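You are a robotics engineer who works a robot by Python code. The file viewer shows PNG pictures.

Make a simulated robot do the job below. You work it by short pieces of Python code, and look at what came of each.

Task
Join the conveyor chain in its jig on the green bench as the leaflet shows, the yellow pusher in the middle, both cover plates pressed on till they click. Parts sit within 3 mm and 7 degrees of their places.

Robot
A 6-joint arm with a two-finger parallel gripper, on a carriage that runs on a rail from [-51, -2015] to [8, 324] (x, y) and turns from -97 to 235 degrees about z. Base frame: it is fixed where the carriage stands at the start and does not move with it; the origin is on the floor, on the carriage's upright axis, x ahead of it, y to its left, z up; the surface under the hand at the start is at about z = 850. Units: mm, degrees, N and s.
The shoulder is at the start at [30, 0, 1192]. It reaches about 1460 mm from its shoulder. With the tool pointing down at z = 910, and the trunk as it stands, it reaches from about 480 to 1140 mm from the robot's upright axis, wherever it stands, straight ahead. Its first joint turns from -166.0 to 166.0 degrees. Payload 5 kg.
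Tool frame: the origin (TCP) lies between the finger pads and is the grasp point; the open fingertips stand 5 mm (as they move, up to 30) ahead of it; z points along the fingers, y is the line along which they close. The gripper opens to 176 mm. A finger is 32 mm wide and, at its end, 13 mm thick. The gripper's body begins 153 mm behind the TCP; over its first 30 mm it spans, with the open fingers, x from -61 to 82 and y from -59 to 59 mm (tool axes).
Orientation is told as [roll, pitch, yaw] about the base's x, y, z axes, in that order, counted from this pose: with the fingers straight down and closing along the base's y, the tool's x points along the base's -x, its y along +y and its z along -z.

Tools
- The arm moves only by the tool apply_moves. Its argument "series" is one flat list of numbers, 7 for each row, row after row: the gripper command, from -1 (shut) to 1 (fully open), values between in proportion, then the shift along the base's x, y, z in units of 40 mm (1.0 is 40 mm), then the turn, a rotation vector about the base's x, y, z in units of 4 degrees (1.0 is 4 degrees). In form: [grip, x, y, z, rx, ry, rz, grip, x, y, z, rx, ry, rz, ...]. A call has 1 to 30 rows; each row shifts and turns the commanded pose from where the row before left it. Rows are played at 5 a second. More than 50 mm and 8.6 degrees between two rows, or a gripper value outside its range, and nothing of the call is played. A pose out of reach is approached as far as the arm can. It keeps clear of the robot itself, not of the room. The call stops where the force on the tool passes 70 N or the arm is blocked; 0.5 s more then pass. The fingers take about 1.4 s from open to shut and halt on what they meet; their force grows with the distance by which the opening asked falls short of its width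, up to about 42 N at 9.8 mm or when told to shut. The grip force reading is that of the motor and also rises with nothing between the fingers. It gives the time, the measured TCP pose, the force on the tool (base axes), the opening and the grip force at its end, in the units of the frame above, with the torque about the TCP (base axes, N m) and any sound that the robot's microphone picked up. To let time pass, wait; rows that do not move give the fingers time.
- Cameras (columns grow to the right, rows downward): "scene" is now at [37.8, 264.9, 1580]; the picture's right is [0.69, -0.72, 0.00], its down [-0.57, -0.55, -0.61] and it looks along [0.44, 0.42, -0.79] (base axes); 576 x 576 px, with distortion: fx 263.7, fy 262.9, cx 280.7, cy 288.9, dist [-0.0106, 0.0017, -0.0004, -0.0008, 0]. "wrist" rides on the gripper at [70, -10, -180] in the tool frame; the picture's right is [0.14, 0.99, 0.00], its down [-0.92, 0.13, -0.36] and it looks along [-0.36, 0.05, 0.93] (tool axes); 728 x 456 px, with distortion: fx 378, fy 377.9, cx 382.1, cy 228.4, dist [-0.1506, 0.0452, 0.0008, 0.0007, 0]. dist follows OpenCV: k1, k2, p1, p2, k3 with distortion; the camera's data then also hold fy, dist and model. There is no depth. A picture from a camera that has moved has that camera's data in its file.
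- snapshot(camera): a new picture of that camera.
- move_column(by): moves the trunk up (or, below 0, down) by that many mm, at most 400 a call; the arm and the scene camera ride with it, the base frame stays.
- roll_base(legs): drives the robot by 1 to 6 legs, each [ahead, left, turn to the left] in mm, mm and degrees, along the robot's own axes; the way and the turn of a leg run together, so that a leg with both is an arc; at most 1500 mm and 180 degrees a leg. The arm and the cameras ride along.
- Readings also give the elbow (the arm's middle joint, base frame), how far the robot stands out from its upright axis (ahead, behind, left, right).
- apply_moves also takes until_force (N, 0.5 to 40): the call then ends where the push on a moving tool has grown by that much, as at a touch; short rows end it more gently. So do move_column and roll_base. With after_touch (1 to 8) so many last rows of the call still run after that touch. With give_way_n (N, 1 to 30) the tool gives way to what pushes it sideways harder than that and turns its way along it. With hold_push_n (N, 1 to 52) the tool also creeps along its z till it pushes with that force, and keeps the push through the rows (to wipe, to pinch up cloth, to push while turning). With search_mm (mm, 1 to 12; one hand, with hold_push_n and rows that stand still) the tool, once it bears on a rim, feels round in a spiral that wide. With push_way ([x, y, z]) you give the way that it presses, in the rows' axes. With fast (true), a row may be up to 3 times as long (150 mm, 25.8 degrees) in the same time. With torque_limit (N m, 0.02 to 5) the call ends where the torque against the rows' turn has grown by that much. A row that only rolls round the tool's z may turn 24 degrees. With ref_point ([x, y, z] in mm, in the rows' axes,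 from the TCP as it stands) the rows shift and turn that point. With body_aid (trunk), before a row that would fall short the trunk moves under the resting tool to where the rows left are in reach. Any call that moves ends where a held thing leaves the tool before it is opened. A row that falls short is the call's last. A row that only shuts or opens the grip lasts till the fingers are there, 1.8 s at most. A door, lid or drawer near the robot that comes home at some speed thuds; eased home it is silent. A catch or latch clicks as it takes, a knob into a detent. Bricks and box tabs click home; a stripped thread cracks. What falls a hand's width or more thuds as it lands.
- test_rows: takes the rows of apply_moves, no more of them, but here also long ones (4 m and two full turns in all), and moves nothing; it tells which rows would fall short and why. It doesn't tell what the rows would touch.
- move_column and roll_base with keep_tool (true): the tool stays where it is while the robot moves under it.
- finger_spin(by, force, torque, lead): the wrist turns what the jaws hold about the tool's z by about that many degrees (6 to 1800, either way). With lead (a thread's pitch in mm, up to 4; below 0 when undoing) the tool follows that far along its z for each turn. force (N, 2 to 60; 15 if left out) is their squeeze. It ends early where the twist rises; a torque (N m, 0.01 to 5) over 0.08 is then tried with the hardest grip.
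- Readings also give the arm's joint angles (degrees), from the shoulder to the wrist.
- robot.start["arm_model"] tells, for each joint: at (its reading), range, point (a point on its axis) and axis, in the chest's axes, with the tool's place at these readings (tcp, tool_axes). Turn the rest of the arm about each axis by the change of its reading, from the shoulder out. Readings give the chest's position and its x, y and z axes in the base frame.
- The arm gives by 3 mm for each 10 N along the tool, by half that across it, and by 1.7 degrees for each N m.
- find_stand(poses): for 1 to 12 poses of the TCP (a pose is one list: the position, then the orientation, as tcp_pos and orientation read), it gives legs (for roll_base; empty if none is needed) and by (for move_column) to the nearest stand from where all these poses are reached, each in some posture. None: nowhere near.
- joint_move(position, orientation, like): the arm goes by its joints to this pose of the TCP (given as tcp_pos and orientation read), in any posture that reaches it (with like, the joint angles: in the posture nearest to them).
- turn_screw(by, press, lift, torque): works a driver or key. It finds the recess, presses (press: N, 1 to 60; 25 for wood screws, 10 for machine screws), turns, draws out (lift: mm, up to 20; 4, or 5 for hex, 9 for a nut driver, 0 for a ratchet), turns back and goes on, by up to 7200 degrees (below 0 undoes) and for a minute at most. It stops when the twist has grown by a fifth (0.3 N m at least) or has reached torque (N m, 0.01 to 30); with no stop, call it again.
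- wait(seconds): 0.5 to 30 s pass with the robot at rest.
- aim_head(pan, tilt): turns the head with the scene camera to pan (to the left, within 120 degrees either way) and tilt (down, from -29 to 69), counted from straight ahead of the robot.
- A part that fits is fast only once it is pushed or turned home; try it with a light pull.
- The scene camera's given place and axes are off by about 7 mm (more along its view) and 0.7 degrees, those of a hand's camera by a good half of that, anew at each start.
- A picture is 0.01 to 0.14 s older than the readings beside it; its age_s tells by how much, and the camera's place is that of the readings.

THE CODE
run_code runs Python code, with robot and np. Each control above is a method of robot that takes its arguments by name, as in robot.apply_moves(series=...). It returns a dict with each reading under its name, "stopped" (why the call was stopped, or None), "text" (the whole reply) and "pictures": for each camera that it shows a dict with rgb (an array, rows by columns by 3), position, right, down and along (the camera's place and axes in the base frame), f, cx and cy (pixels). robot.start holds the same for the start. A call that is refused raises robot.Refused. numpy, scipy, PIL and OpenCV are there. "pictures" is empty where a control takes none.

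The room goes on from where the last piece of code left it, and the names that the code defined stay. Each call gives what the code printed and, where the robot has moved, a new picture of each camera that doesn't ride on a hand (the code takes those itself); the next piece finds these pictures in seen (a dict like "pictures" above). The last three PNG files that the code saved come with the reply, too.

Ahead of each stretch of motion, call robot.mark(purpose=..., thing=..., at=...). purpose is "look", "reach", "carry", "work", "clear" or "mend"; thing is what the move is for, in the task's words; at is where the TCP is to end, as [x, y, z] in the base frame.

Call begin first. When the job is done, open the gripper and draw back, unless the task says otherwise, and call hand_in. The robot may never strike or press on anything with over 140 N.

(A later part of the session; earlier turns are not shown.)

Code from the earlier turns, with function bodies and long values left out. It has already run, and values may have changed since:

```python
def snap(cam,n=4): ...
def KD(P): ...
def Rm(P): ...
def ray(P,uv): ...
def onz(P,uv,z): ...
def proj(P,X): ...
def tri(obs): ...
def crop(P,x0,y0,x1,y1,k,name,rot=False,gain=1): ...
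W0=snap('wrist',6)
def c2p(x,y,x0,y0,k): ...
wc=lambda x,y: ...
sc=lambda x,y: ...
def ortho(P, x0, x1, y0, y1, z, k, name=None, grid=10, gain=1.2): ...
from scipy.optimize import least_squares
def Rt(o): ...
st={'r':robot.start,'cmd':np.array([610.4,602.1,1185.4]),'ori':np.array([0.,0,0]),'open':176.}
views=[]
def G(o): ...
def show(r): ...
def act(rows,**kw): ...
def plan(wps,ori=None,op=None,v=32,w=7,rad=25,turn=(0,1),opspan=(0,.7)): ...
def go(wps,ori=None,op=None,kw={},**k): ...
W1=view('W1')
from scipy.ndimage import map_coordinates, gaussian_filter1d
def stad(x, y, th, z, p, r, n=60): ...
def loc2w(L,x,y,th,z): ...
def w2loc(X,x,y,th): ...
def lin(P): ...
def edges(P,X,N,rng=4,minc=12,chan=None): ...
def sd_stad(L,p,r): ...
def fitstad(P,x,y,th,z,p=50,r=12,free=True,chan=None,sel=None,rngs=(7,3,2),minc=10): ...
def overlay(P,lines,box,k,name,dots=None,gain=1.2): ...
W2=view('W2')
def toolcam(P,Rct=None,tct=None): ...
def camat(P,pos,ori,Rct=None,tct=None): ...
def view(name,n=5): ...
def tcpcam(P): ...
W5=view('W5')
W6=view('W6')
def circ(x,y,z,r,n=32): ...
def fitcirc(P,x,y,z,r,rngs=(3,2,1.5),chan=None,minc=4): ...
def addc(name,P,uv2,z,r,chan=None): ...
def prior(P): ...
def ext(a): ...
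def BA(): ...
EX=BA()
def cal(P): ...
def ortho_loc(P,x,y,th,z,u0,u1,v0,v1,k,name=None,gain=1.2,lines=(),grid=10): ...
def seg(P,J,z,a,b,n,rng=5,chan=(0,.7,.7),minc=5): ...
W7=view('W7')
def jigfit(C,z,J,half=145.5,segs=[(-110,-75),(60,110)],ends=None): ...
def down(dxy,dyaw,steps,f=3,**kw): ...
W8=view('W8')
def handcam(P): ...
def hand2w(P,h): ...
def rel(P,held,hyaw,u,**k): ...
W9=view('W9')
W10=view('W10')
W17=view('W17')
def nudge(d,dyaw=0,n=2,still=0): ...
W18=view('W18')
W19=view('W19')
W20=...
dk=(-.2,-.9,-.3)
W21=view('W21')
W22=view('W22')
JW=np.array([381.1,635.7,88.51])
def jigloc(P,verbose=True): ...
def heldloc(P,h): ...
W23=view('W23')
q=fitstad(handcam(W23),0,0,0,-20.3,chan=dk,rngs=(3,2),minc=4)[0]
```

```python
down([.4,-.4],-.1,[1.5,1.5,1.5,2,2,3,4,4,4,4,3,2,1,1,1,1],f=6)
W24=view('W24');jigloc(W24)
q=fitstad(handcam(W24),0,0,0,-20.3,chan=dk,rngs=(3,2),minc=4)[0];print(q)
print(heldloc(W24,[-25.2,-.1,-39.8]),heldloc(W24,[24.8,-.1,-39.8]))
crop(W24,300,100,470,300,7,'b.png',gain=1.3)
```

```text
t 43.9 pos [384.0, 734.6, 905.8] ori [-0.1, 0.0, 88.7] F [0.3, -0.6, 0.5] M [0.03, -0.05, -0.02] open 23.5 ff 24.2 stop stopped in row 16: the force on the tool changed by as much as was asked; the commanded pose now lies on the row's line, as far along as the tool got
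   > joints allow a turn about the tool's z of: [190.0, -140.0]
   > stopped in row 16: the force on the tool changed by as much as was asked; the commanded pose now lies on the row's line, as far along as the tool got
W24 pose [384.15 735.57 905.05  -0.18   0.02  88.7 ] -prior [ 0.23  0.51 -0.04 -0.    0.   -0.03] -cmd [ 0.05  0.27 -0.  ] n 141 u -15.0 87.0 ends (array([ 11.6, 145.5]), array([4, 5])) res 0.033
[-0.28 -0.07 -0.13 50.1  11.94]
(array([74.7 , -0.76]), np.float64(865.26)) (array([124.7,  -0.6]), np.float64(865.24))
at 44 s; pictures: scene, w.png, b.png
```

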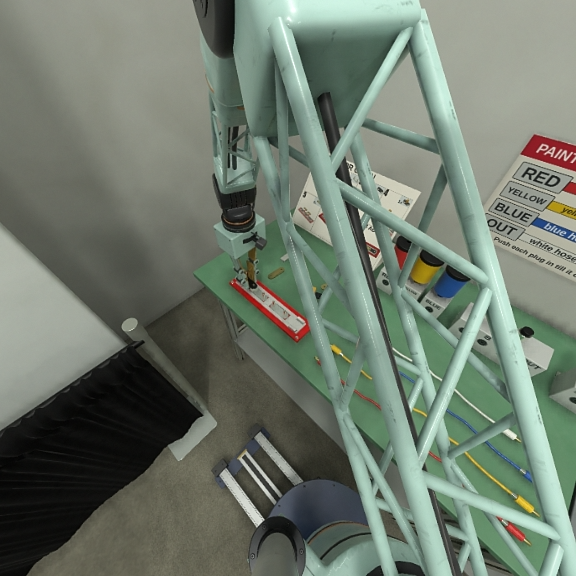

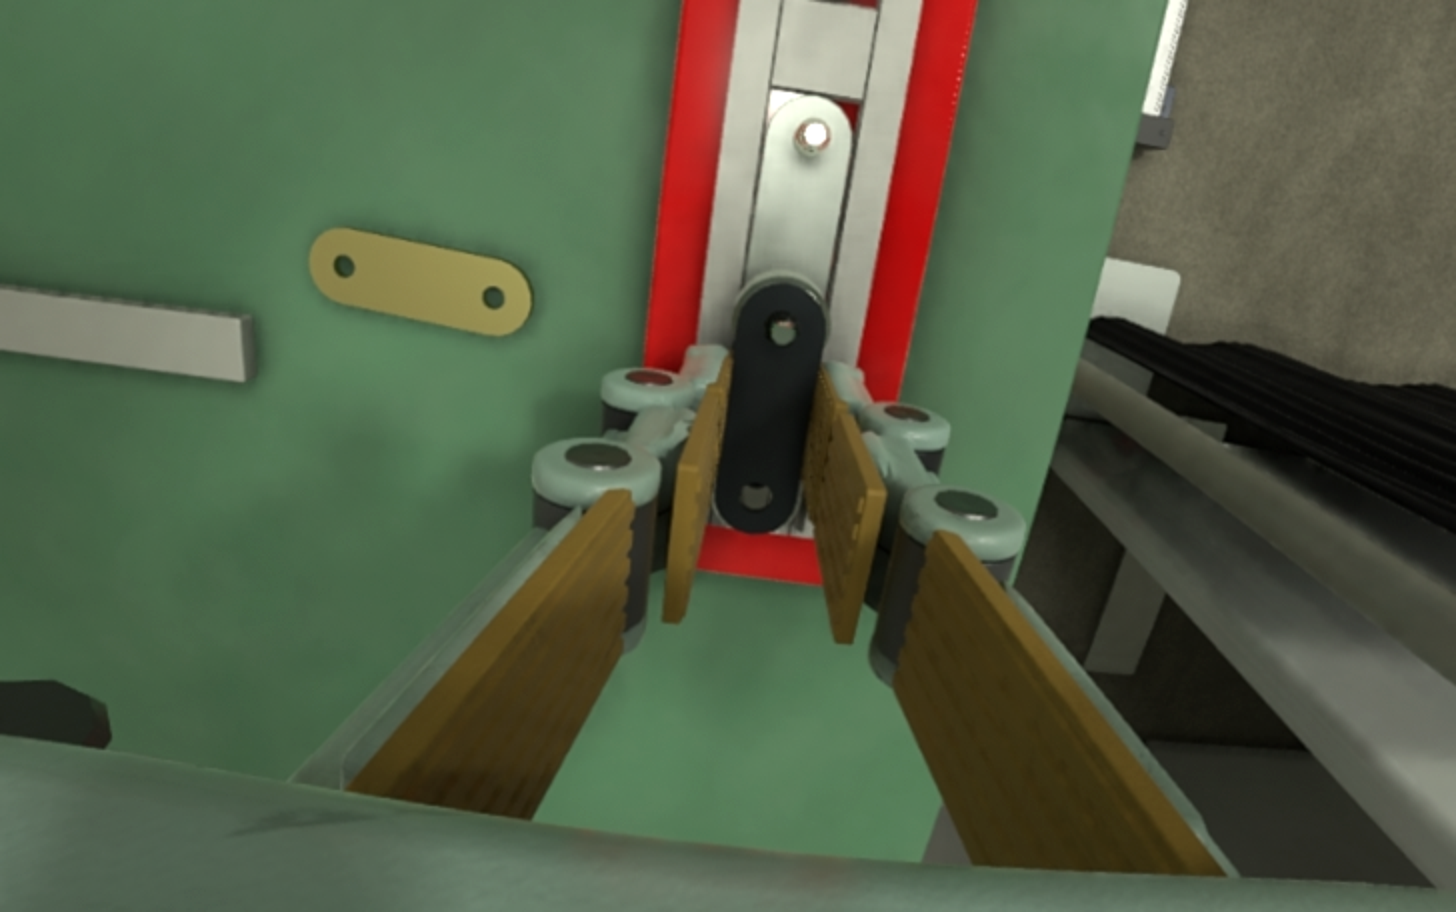

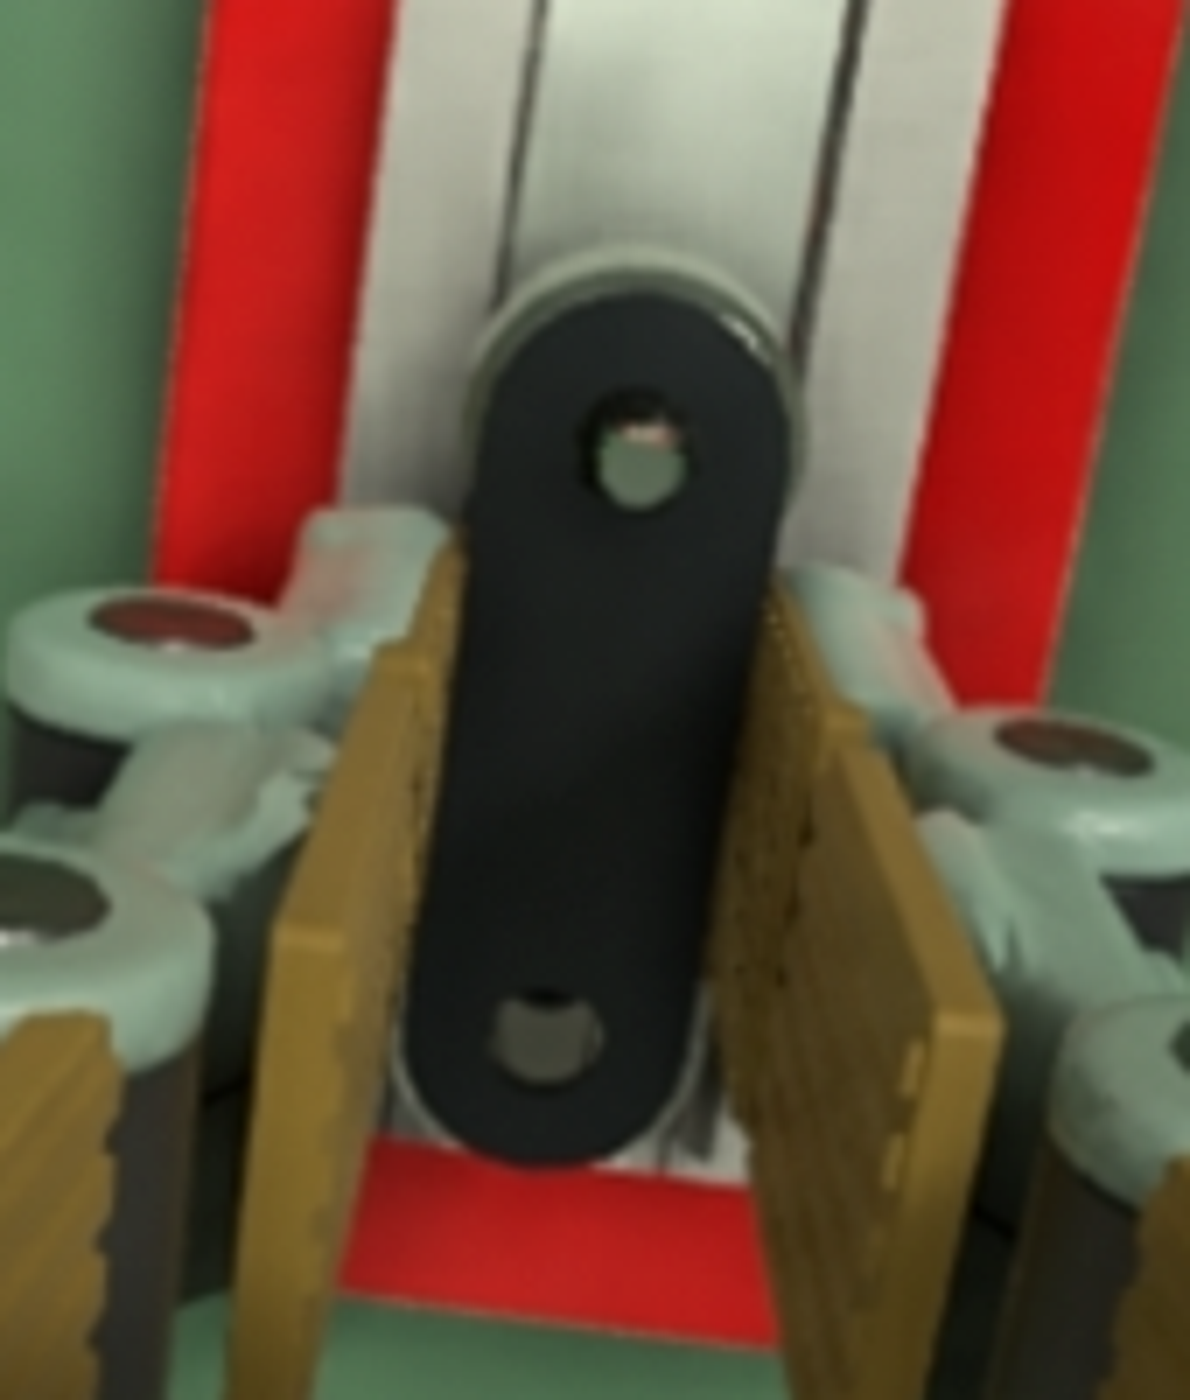

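```python
crop(W1,0,200,240,400,6,'a.png',gain=1.6);crop(W0,0,170,240,320,6,'b.png',gain=1.6)
u1=np.array([(100,620),(120,578),(160,558),(210,558),(260,577),(300,615),(322,660),(318,700),(250,757),(200,750),(150,722),(112,672)])/2
u0=np.array([(280,578),(310,587),(340,580),(358,560)])/2
for z in (1020,1030,1040,1050):
    E=onz(cal(W1),u1,z);s=least_squares(lambda a:np.hypot(E[:,0]-a[0],E[:,1]-a[1])-a[2],[740,395,35]);E0=onz(cal(W0),u0,z)
    print(z,s.x,np.hypot(E0[:,0]-s.x[0],E0[:,1]-s.x[1]))
print(tri([(cal(W1),(463/2,425/2)),(cal(W2),(383/2,490/2)),(cal(W5),(303/2,547/2))]),tri([(cal(W1),(525/2,366/2)),(cal(W2),(488/2,400/2)),(cal(W5),(452/2,425/2))]))
print(loc2w([[61,59],[61,-59]],621.4,438.8,14.3,889+153))
print(tri([(cal(W0),wc(476,177)),(cal(W9),(294/2,241/2)),(cal(W6),(364/2,217/2))]))
```

```text
1020 [760.98 360.22  41.08] [27.46 30.88 35.97 41.2 ]
1030 [752.36 368.9   38.93] [29.6  31.76 34.93 38.54]
1040 [743.73 377.59  36.78] [31.8  32.85 34.19 36.1 ]
1050 [735.11 386.27  34.63] [34.02 34.13 33.77 33.94]
(array([701.31, 414.66, 924.86]), [2.01, 1.53, 1.19]) (array([695.01, 420.8 , 857.26]), [0.22, 0.41, 0.37])
[[ 665.94  511.04 1042.  ]
 [ 695.08  396.7  1042.  ]]
(array([502.15, 547.1 , 894.02]), [0.28, 0.44, 0.34])
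at 44 s; pictures: a.png, b.png
```

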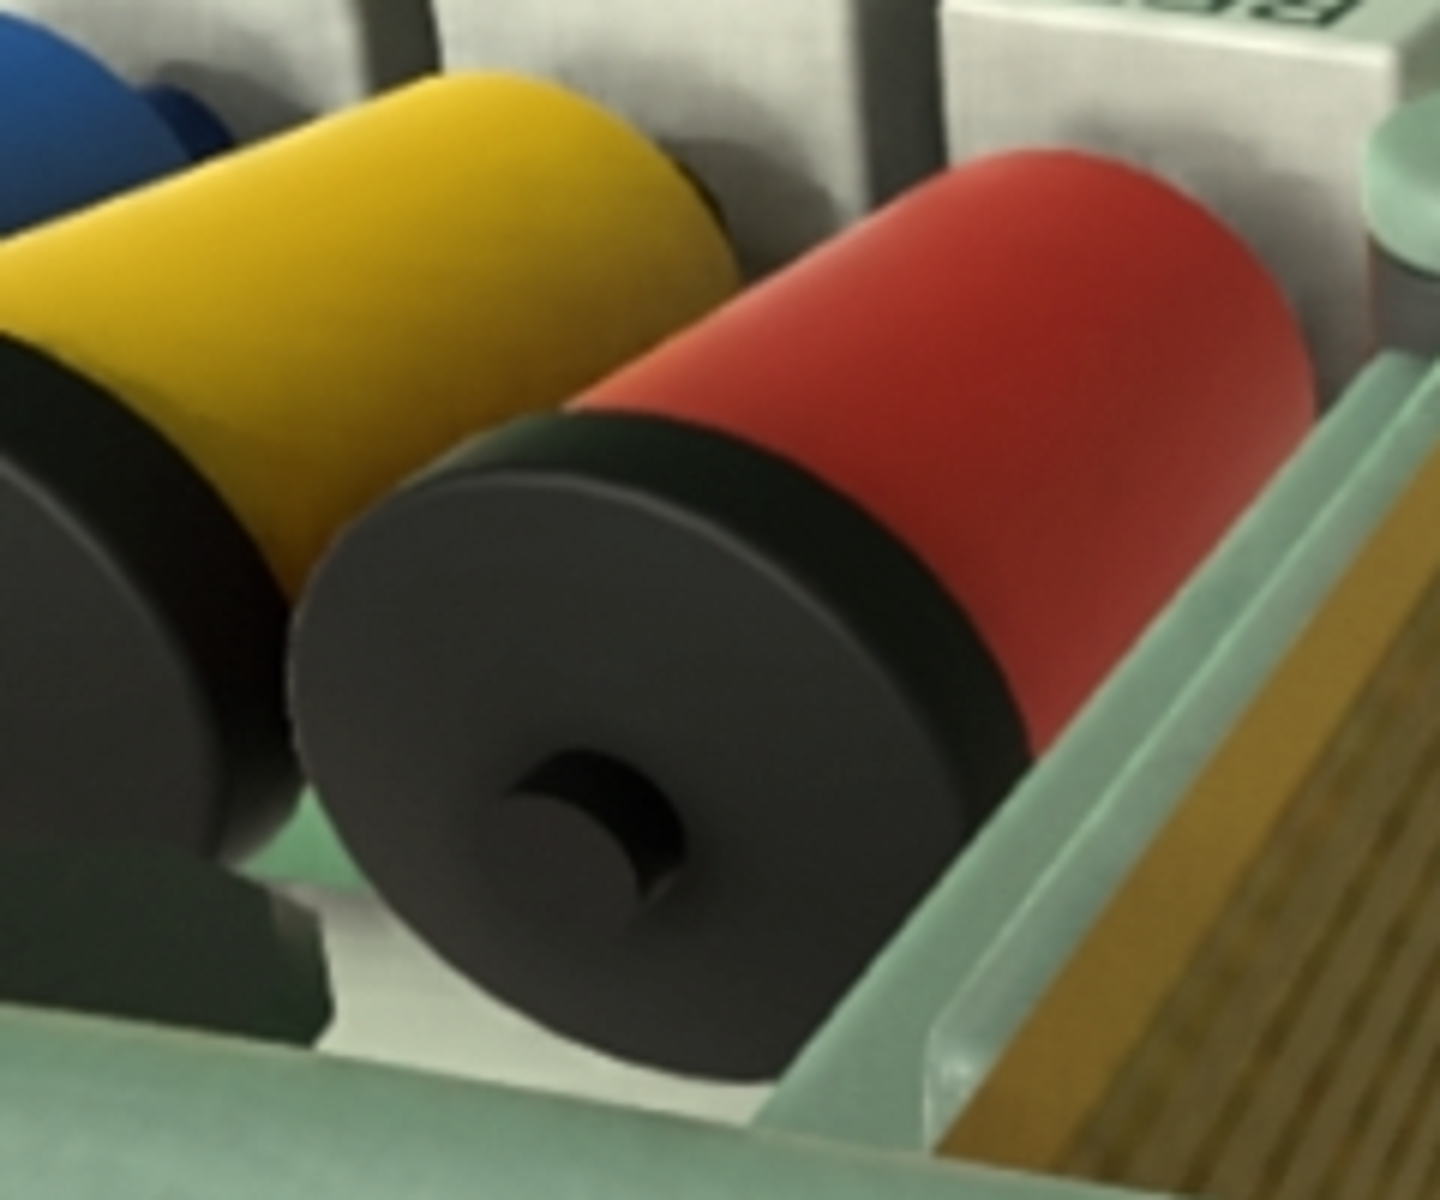

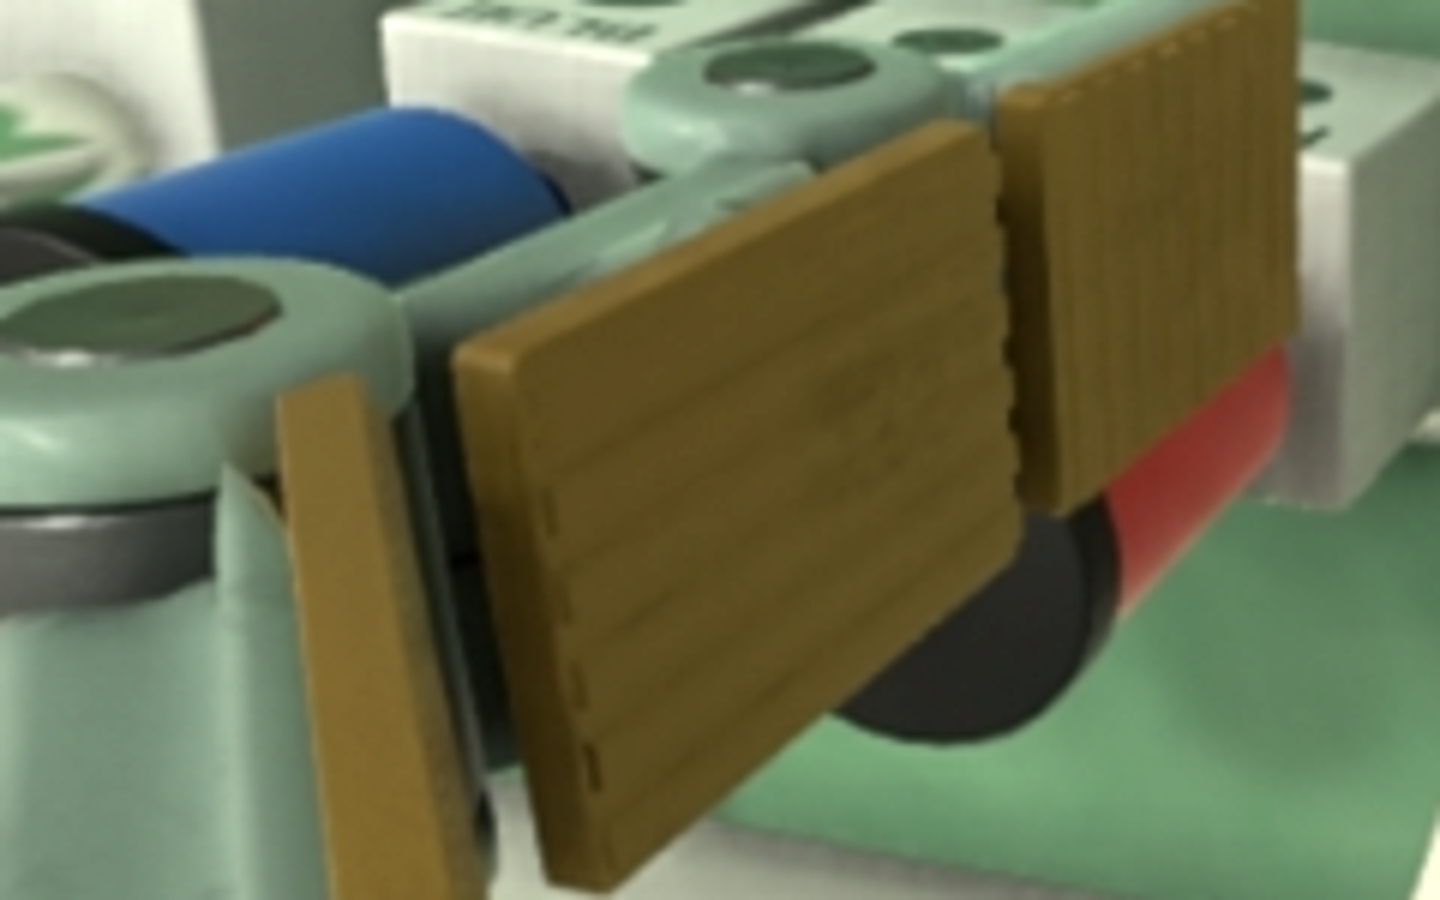

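```python
robot.mark(purpose='clear',thing='first black link',at=[384,735,945])
act([[G(36),0,0,0,0,0,0]]);st['open']=36
W25=view('W25');jigloc(W25)
q=fitstad(cal(W25),383.7,735.6,88.5,884.5,chan=dk,rngs=(3,2),minc=4)[0];print(q,w2loc([*q[:2],0],*JW))
robot.mark(purpose='reach',thing='second black link',at=[621.4,438.6,889])
go([[385,734,948],[618,442,948],[621.4,438.6,904]],ori=14.3,op=38,rad=24,v=38,turn=(.1,.86))
W26=view('W26');print(prior(W26))
print(fitstad(cal(W26),621.4,438.6,14.3,868.5,chan=dk,rngs=(4,2),minc=4)[::2])
```

```text
t 44.6 pos [384.0, 734.6, 905.9] ori [-0.2, 0.0, 88.7] F [-0.1, -0.1, 0.4] M [-0.01, 0.0, 0.02] open 35.8 ff 0.2 stop None
   > mean force: [-0.07, 0.06, -0.14]
   > joints allow a turn about the tool's z of: [190.0, -140.0]
W25 pose [384.1  735.58 905.13  -0.25  -0.01  88.7 ] -prior [ 0.19  0.53 -0.01 -0.01 -0.01 -0.03] -cmd [0.   0.28 0.08] n 142 u -15.0 85.5 ends (array([ 11.6, 145.5]), array([4, 7])) res 0.036
[384.28 735.42  88.67  49.69  12.12] [[99.77 -0.59]]
t 48.3 pos [621.2, 438.9, 905.3] ori [-0.1, 0.3, 14.2] F [0.6, -0.7, 0.9] M [-0.03, 0.0, -0.01] open 35.8 ff 0.1 stop None
   > joints allow a turn about the tool's z of: [150.0, -190.0]
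[621.39 438.51 904.32  -0.09   0.29  14.22]
(array([621.15, 439.39,  13.76,  49.64,  12.08]), np.float64(0.07709374292513971))
at 48 s; pictures: scene, w.png
```

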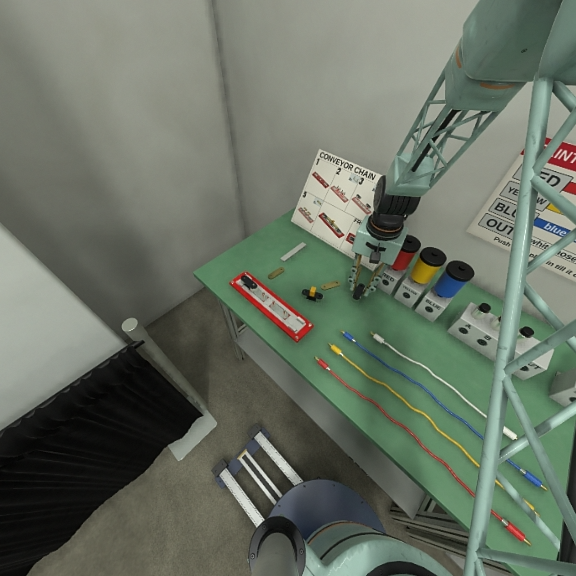

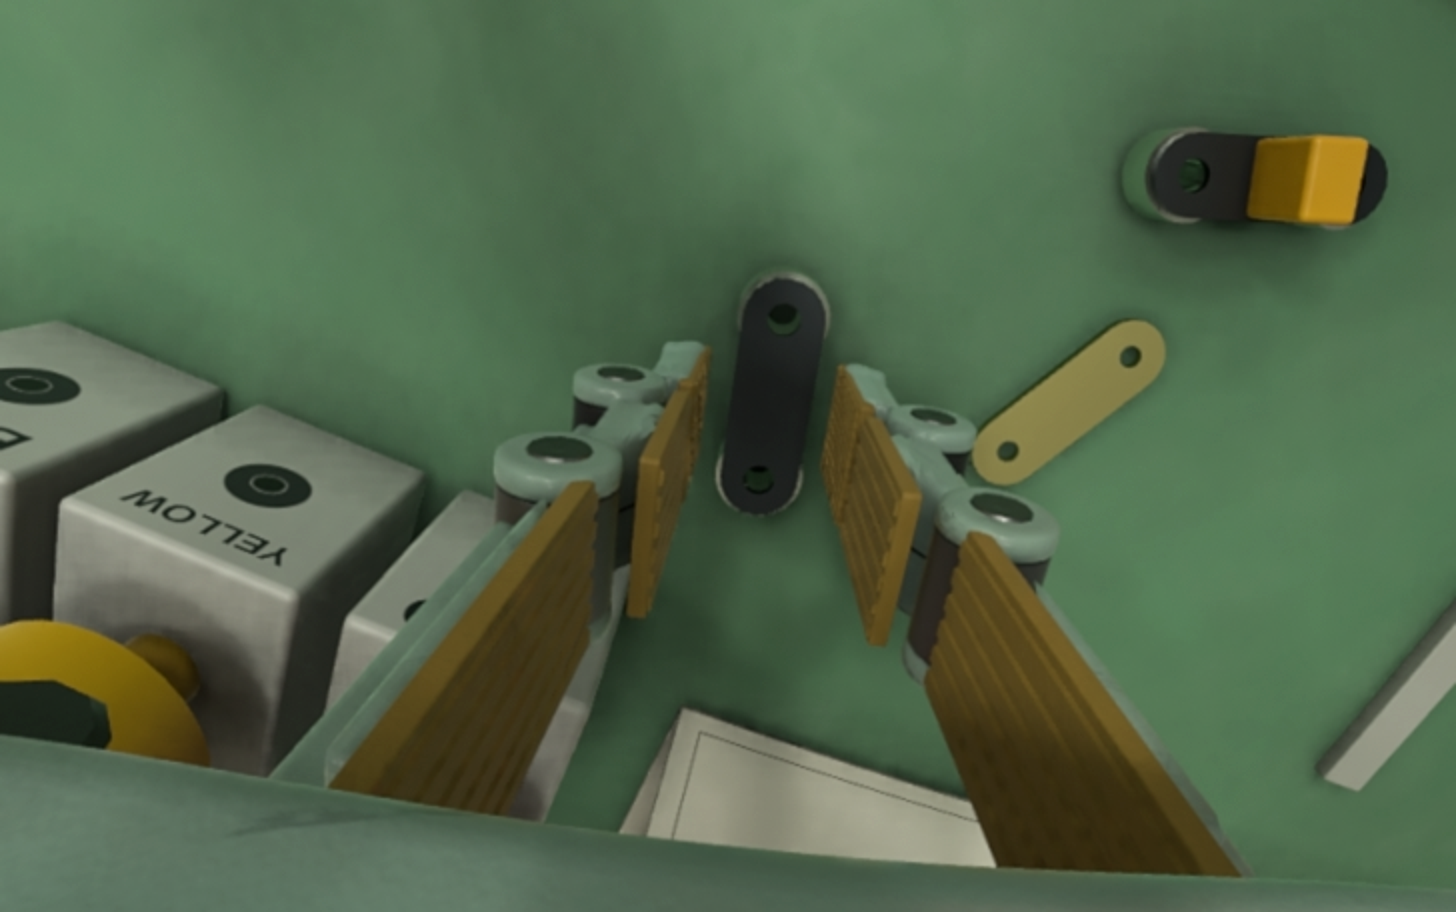

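```python
st['open']=32
r=down([-.5,.6],-.3,[4,5,4,2],f=4)
if not r['stopped']:
    act([[G(17),0,0,0,0,0,0]]);st['open']=17
W27=view('W27');print(prior(W27))
for z in (-19,-20.3,-21): print(fitstad(handcam(W27),0,0,0,z,chan=dk,rngs=(4,2),minc=4)[::2])
```

```text
t 49.5 pos [620.5, 439.5, 888.8] ori [-0.2, 0.2, 14.2] F [-0.5, 0.9, -0.9] M [-0.03, 0.05, 0.0] open 31.9 ff 0.0 stop None
   > joints allow a turn about the tool's z of: [150.0, -190.0]
t 50.3 pos [620.4, 439.5, 889.0] ori [0.0, 0.2, 14.0] F [-1.2, 0.0, 1.2] M [-0.04, 0.02, -0.03] open 23.4 ff 24.9 stop None
   > mean force: [-0.15, -0.14, -0.07]
   > joints allow a turn about the tool's z of: [150.0, -190.0]
[621.18 439.78 888.63  -0.05   0.15  14.03]
(array([ 0.27, -0.21, -0.  , 50.04, 11.81]), np.float64(0.105523113762505))
(array([ 0.68, -0.14, -0.  , 50.37, 11.88]), np.float64(0.10584183204843534))
(array([ 0.91, -0.1 , -0.  , 50.54, 11.93]), np.float64(0.10676490129798566))
at 50 s; pictures: scene, w.png
```

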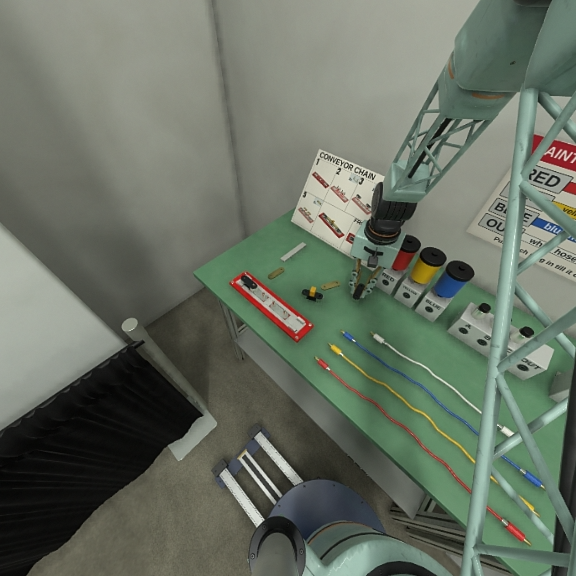

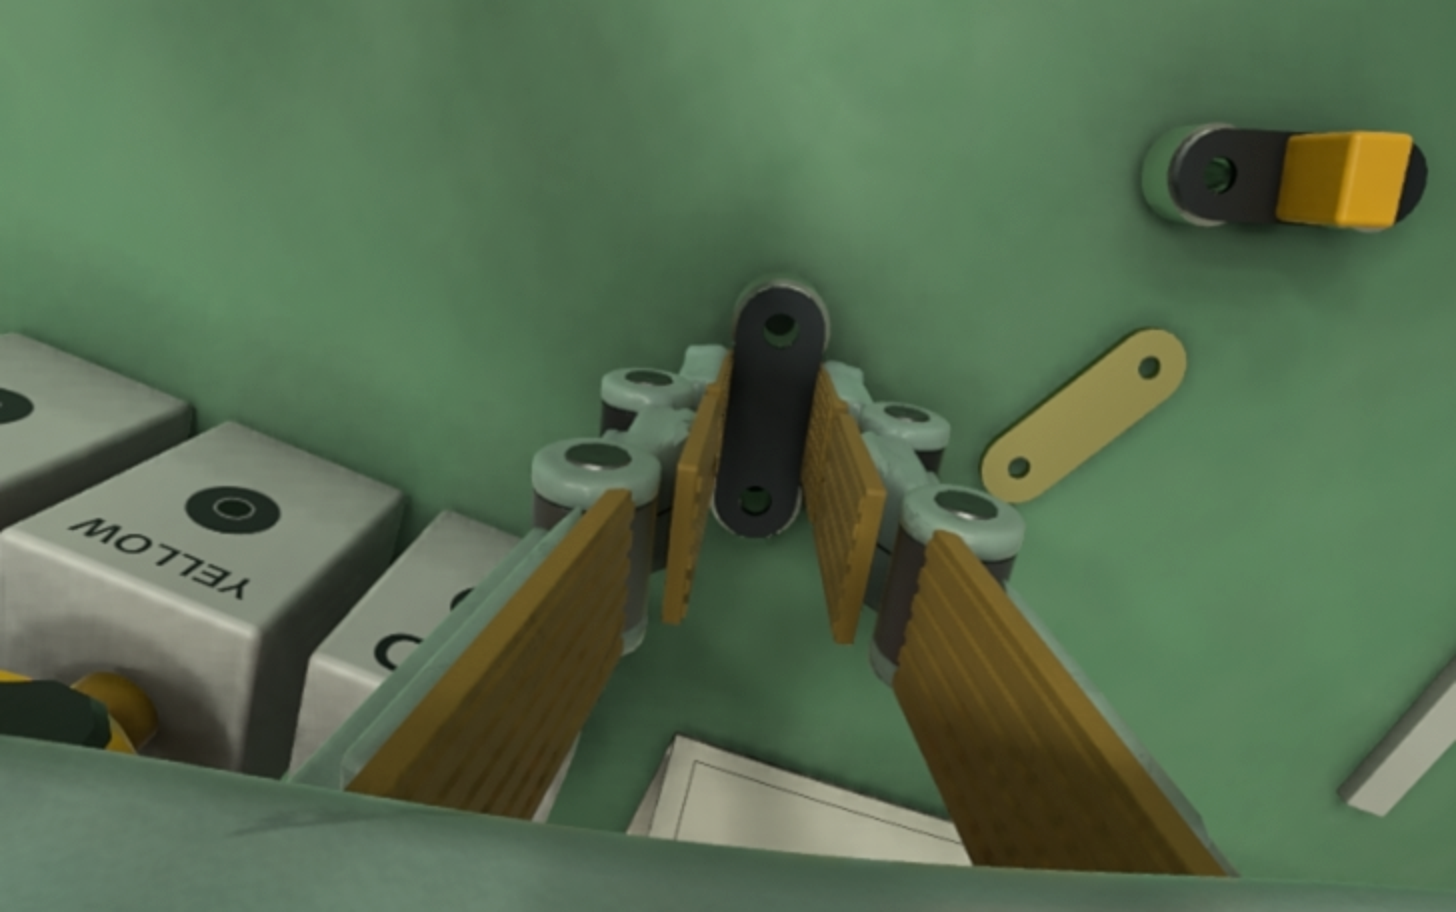

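```python
T=loc2w([-100.5,.5],*JW,938)[0]
robot.mark(purpose='carry',thing='second black link',at=[float(T[0]),float(T[1]),904.5])
go([[619,440,951],[T[0]+1,T[1]-.5,951],T],ori=88.55,rad=22,v=34,turn=(.2,.92))
W28=view('W28');jigloc(W28)
q=fitstad(handcam(W28),0,0,0,-19.7,chan=dk,rngs=(3,2),minc=4)[0];print(q)
print(heldloc(W28,[q[0]-25,q[1],-39.3]),heldloc(W28,[q[0]+25,q[1],-39.3]))
overlay(cal(W28),[circ(*loc2w([u,v],*JW,z)[0],r)[0] for u,v in [(-25,.4),(24.8,0)] for z,r in [(865,4.5),(892,3)]],(300,100,470,340),6,'b.png')
```

```text
t 54.3 pos [378.1, 533.5, 938.3] ori [0.1, -0.1, 88.8] F [0.1, 0.1, -2.4] M [0.0, 0.0, 0.02] open 23.4 ff 24.2 stop None
   > joints allow a turn about the tool's z of: [200.0, -140.0]
W28 pose [377.32 535.5  938.64   0.04   0.53  88.74] -prior [-0.12  1.3   0.63 -0.02  0.57 -0.02] -cmd [-0.67  0.25  0.64] n 216 u -106.5 108.0 ends (array([-145.5,   11.6]), array([32, 10])) res 0.056
[ 0.66 -0.07  0.04 50.12 11.94]
(array([-124.97,    1.03]), np.float64(899.56)) (array([-74.97,   1.23]), np.float64(899.1))
at 54 s; pictures: scene, w.png, b.png
```

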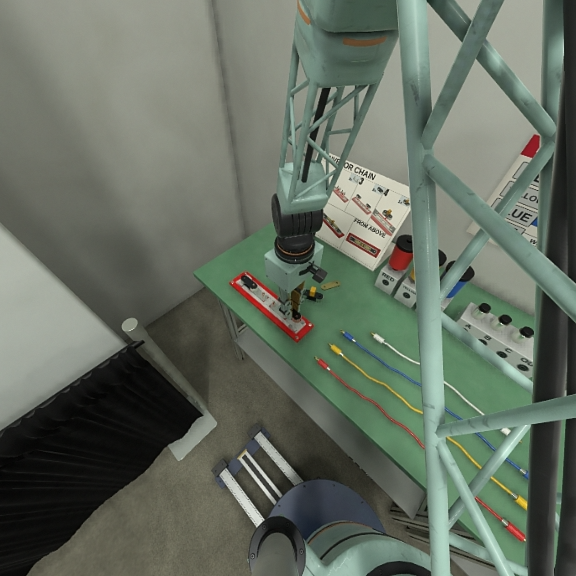

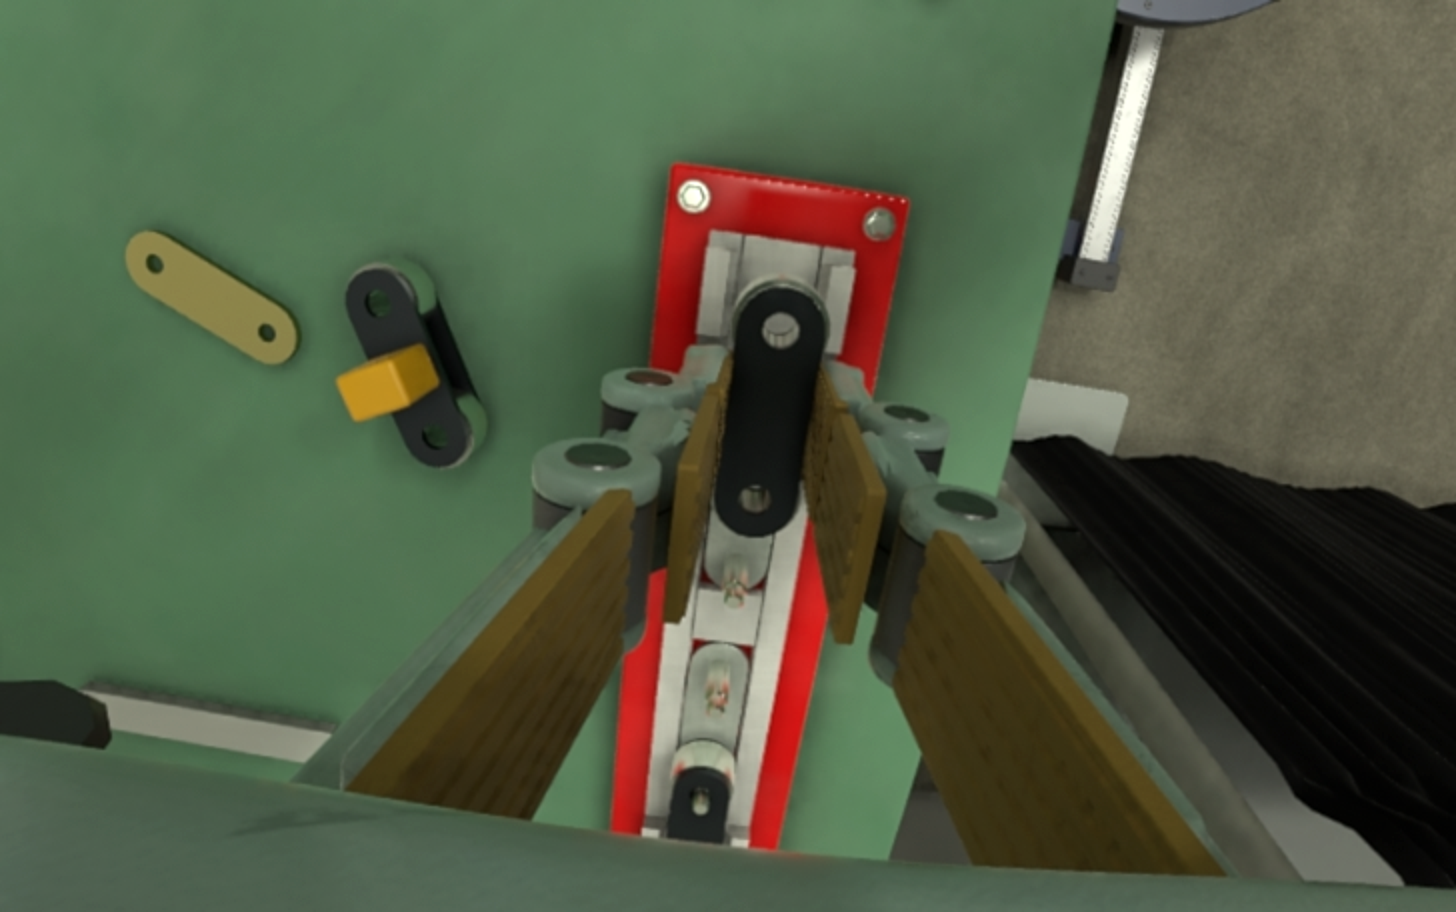

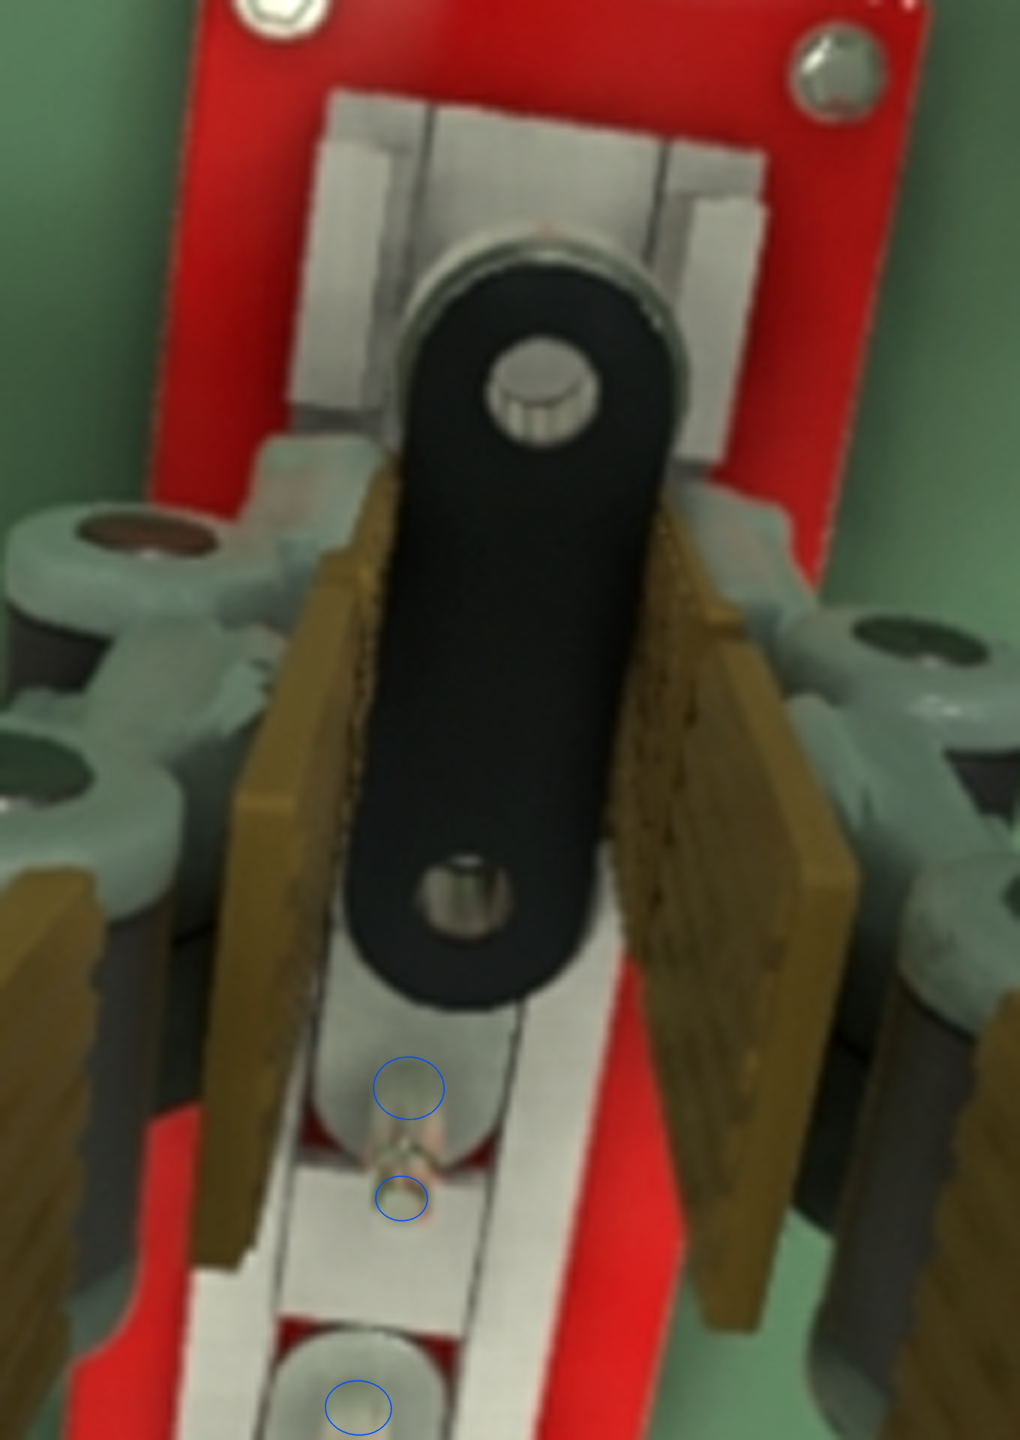

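```python
down([0,0],-.1,[1.5,1.5,1.5,1.5,2,2,3,4,4,4,4,2,1,1,1,1,1],f=6)
W29=view('W29');jigloc(W29)
q=fitstad(handcam(W29),0,0,0,-19.7,chan=dk,rngs=(3,2),minc=4)[0];print(q)
print(heldloc(W29,[q[0]-25,q[1],-39.3]),heldloc(W29,[q[0]+25,q[1],-39.3]))
crop(W29,300,100,470,340,6,'b.png',gain=1.3)
```

```text
t 58.5 pos [377.4, 535.7, 905.6] ori [0.1, 0.0, 88.8] F [0.2, -0.6, -0.3] M [-0.06, -0.01, 0.0] open 23.4 ff 24.2 stop stopped in row 17: the force on the tool changed by as much as was asked; the commanded pose now lies on the row's line, as far along as the tool got
   > joints allow a turn about the tool's z of: [200.0, -140.0]
   > stopped in row 17: the force on the tool changed by as much as was asked; the commanded pose now lies on the row's line, as far along as the tool got
W29 pose [377.49 534.99 904.13   0.07   0.04  88.64] -prior [ 0.14 -0.57 -1.26 -0.    0.05 -0.1 ] -cmd [-0.5  -0.26 -1.25] n 201 u -46.5 87.0 ends (array([-145.5,   11.6]), array([32,  9])) res 0.047
[ 0.64 -0.08  0.04 50.12 11.91]
(array([-125.16,    0.9 ]), np.float64(864.84)) (array([-75.16,   1.02]), np.float64(864.81))
at 58 s; pictures: scene, w.png, b.png
```

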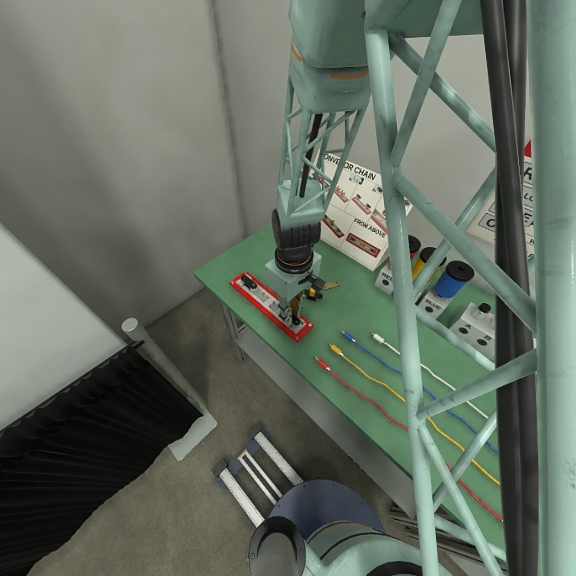

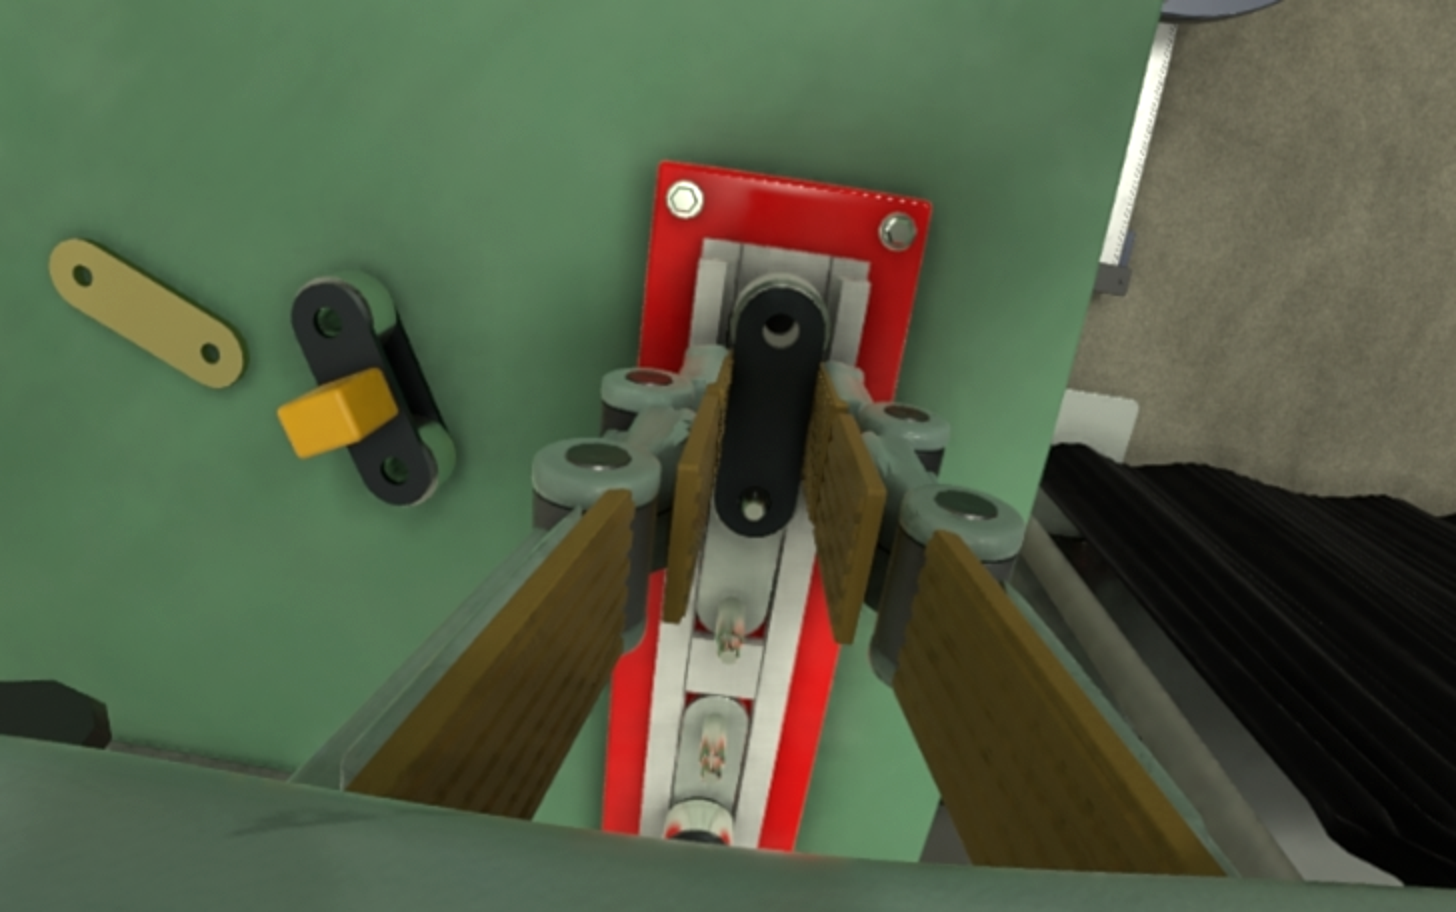

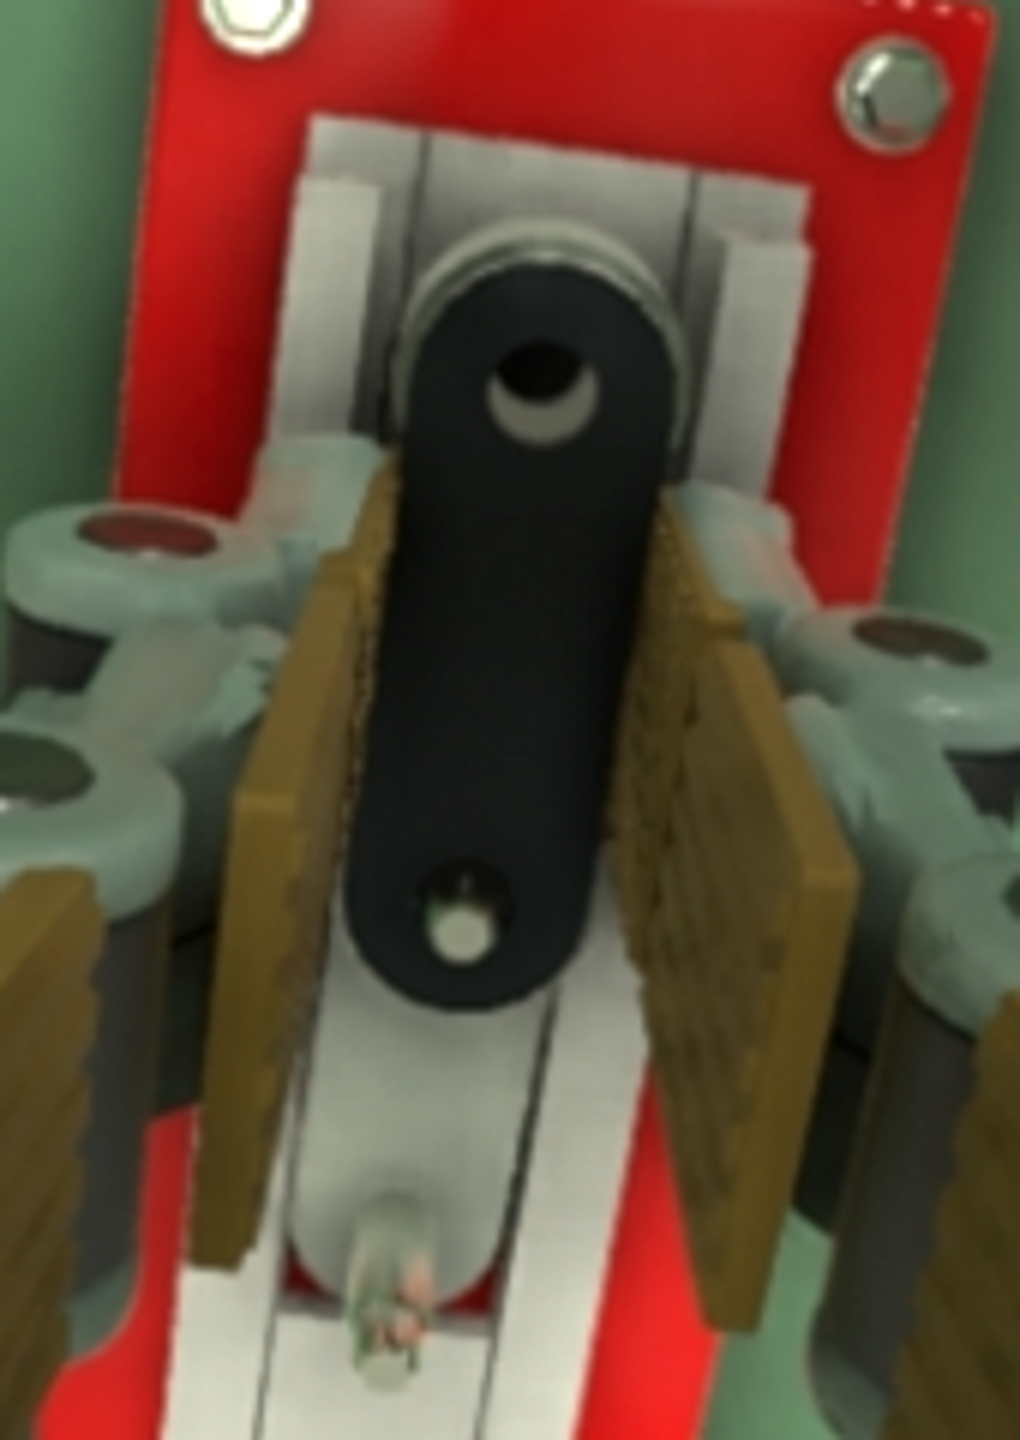

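```python
st['cmd'][2]=904.4
robot.mark(purpose='clear',thing='second black link',at=[378,535,940])
act([[G(38),0,0,0,0,0,0]]);st['open']=38
W30=view('W30');jigloc(W30)
q=fitstad(cal(W30),377.6,535.6,88.5,884.5,chan=dk,rngs=(3,2),minc=4)[0];print(q,w2loc([*q[:2],0],*JW))
robot.mark(purpose='reach',thing='yellow pusher link',at=[503,547.6,889])
go([[379,535.5,942],[502,547.5,942],[503,547.6,908]],ori=112.8,op=42,rad=22,v=30,turn=(.2,.82))
W31=view('W31');print(prior(W31))
endsel=lambda L:(L[:,0]<-12)|(L[:,0]>22)
print(fitstad(cal(W31),503,547.6,112.8,868.5,chan=dk,rngs=(4,2),minc=4,sel=endsel)[::2])
```

```text
t 59.0 pos [377.4, 535.7, 905.6] ori [0.1, 0.0, 88.8] F [-0.5, 0.1, -0.4] M [0.03, 0.0, -0.01] open 37.7 ff 0.1 stop None
   > mean force: [0.18, 0.55, 0.2]
   > joints allow a turn about the tool's z of: [200.0, -140.0]
W30 pose [377.51 534.96 904.28   0.07   0.13  88.66] -prior [ 0.16 -0.58 -0.82 -0.01  0.14 -0.09] -cmd [-0.47 -0.28 -0.12] n 233 u -70.5 87.0 ends (array([-145.5,   11.6]), array([32, 10])) res 0.043
[377.65 535.56  88.62  50.    11.97] [[-100.19    0.84]]
t 61.2 pos [503.7, 546.4, 908.1] ori [0.1, 0.1, 112.8] F [0.6, 0.2, 0.5] M [-0.04, -0.01, -0.01] open 41.2 ff 0.1 stop None
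   > joints allow a turn about the tool's z of: [230.0, -110.0]
[502.82 546.52 907.88   0.05   0.11 112.81]
(array([502.48, 547.86, 112.73,  50.48,  11.98]), np.float64(0.07428528880957153))
at 61 s; pictures: scene, w.png
```

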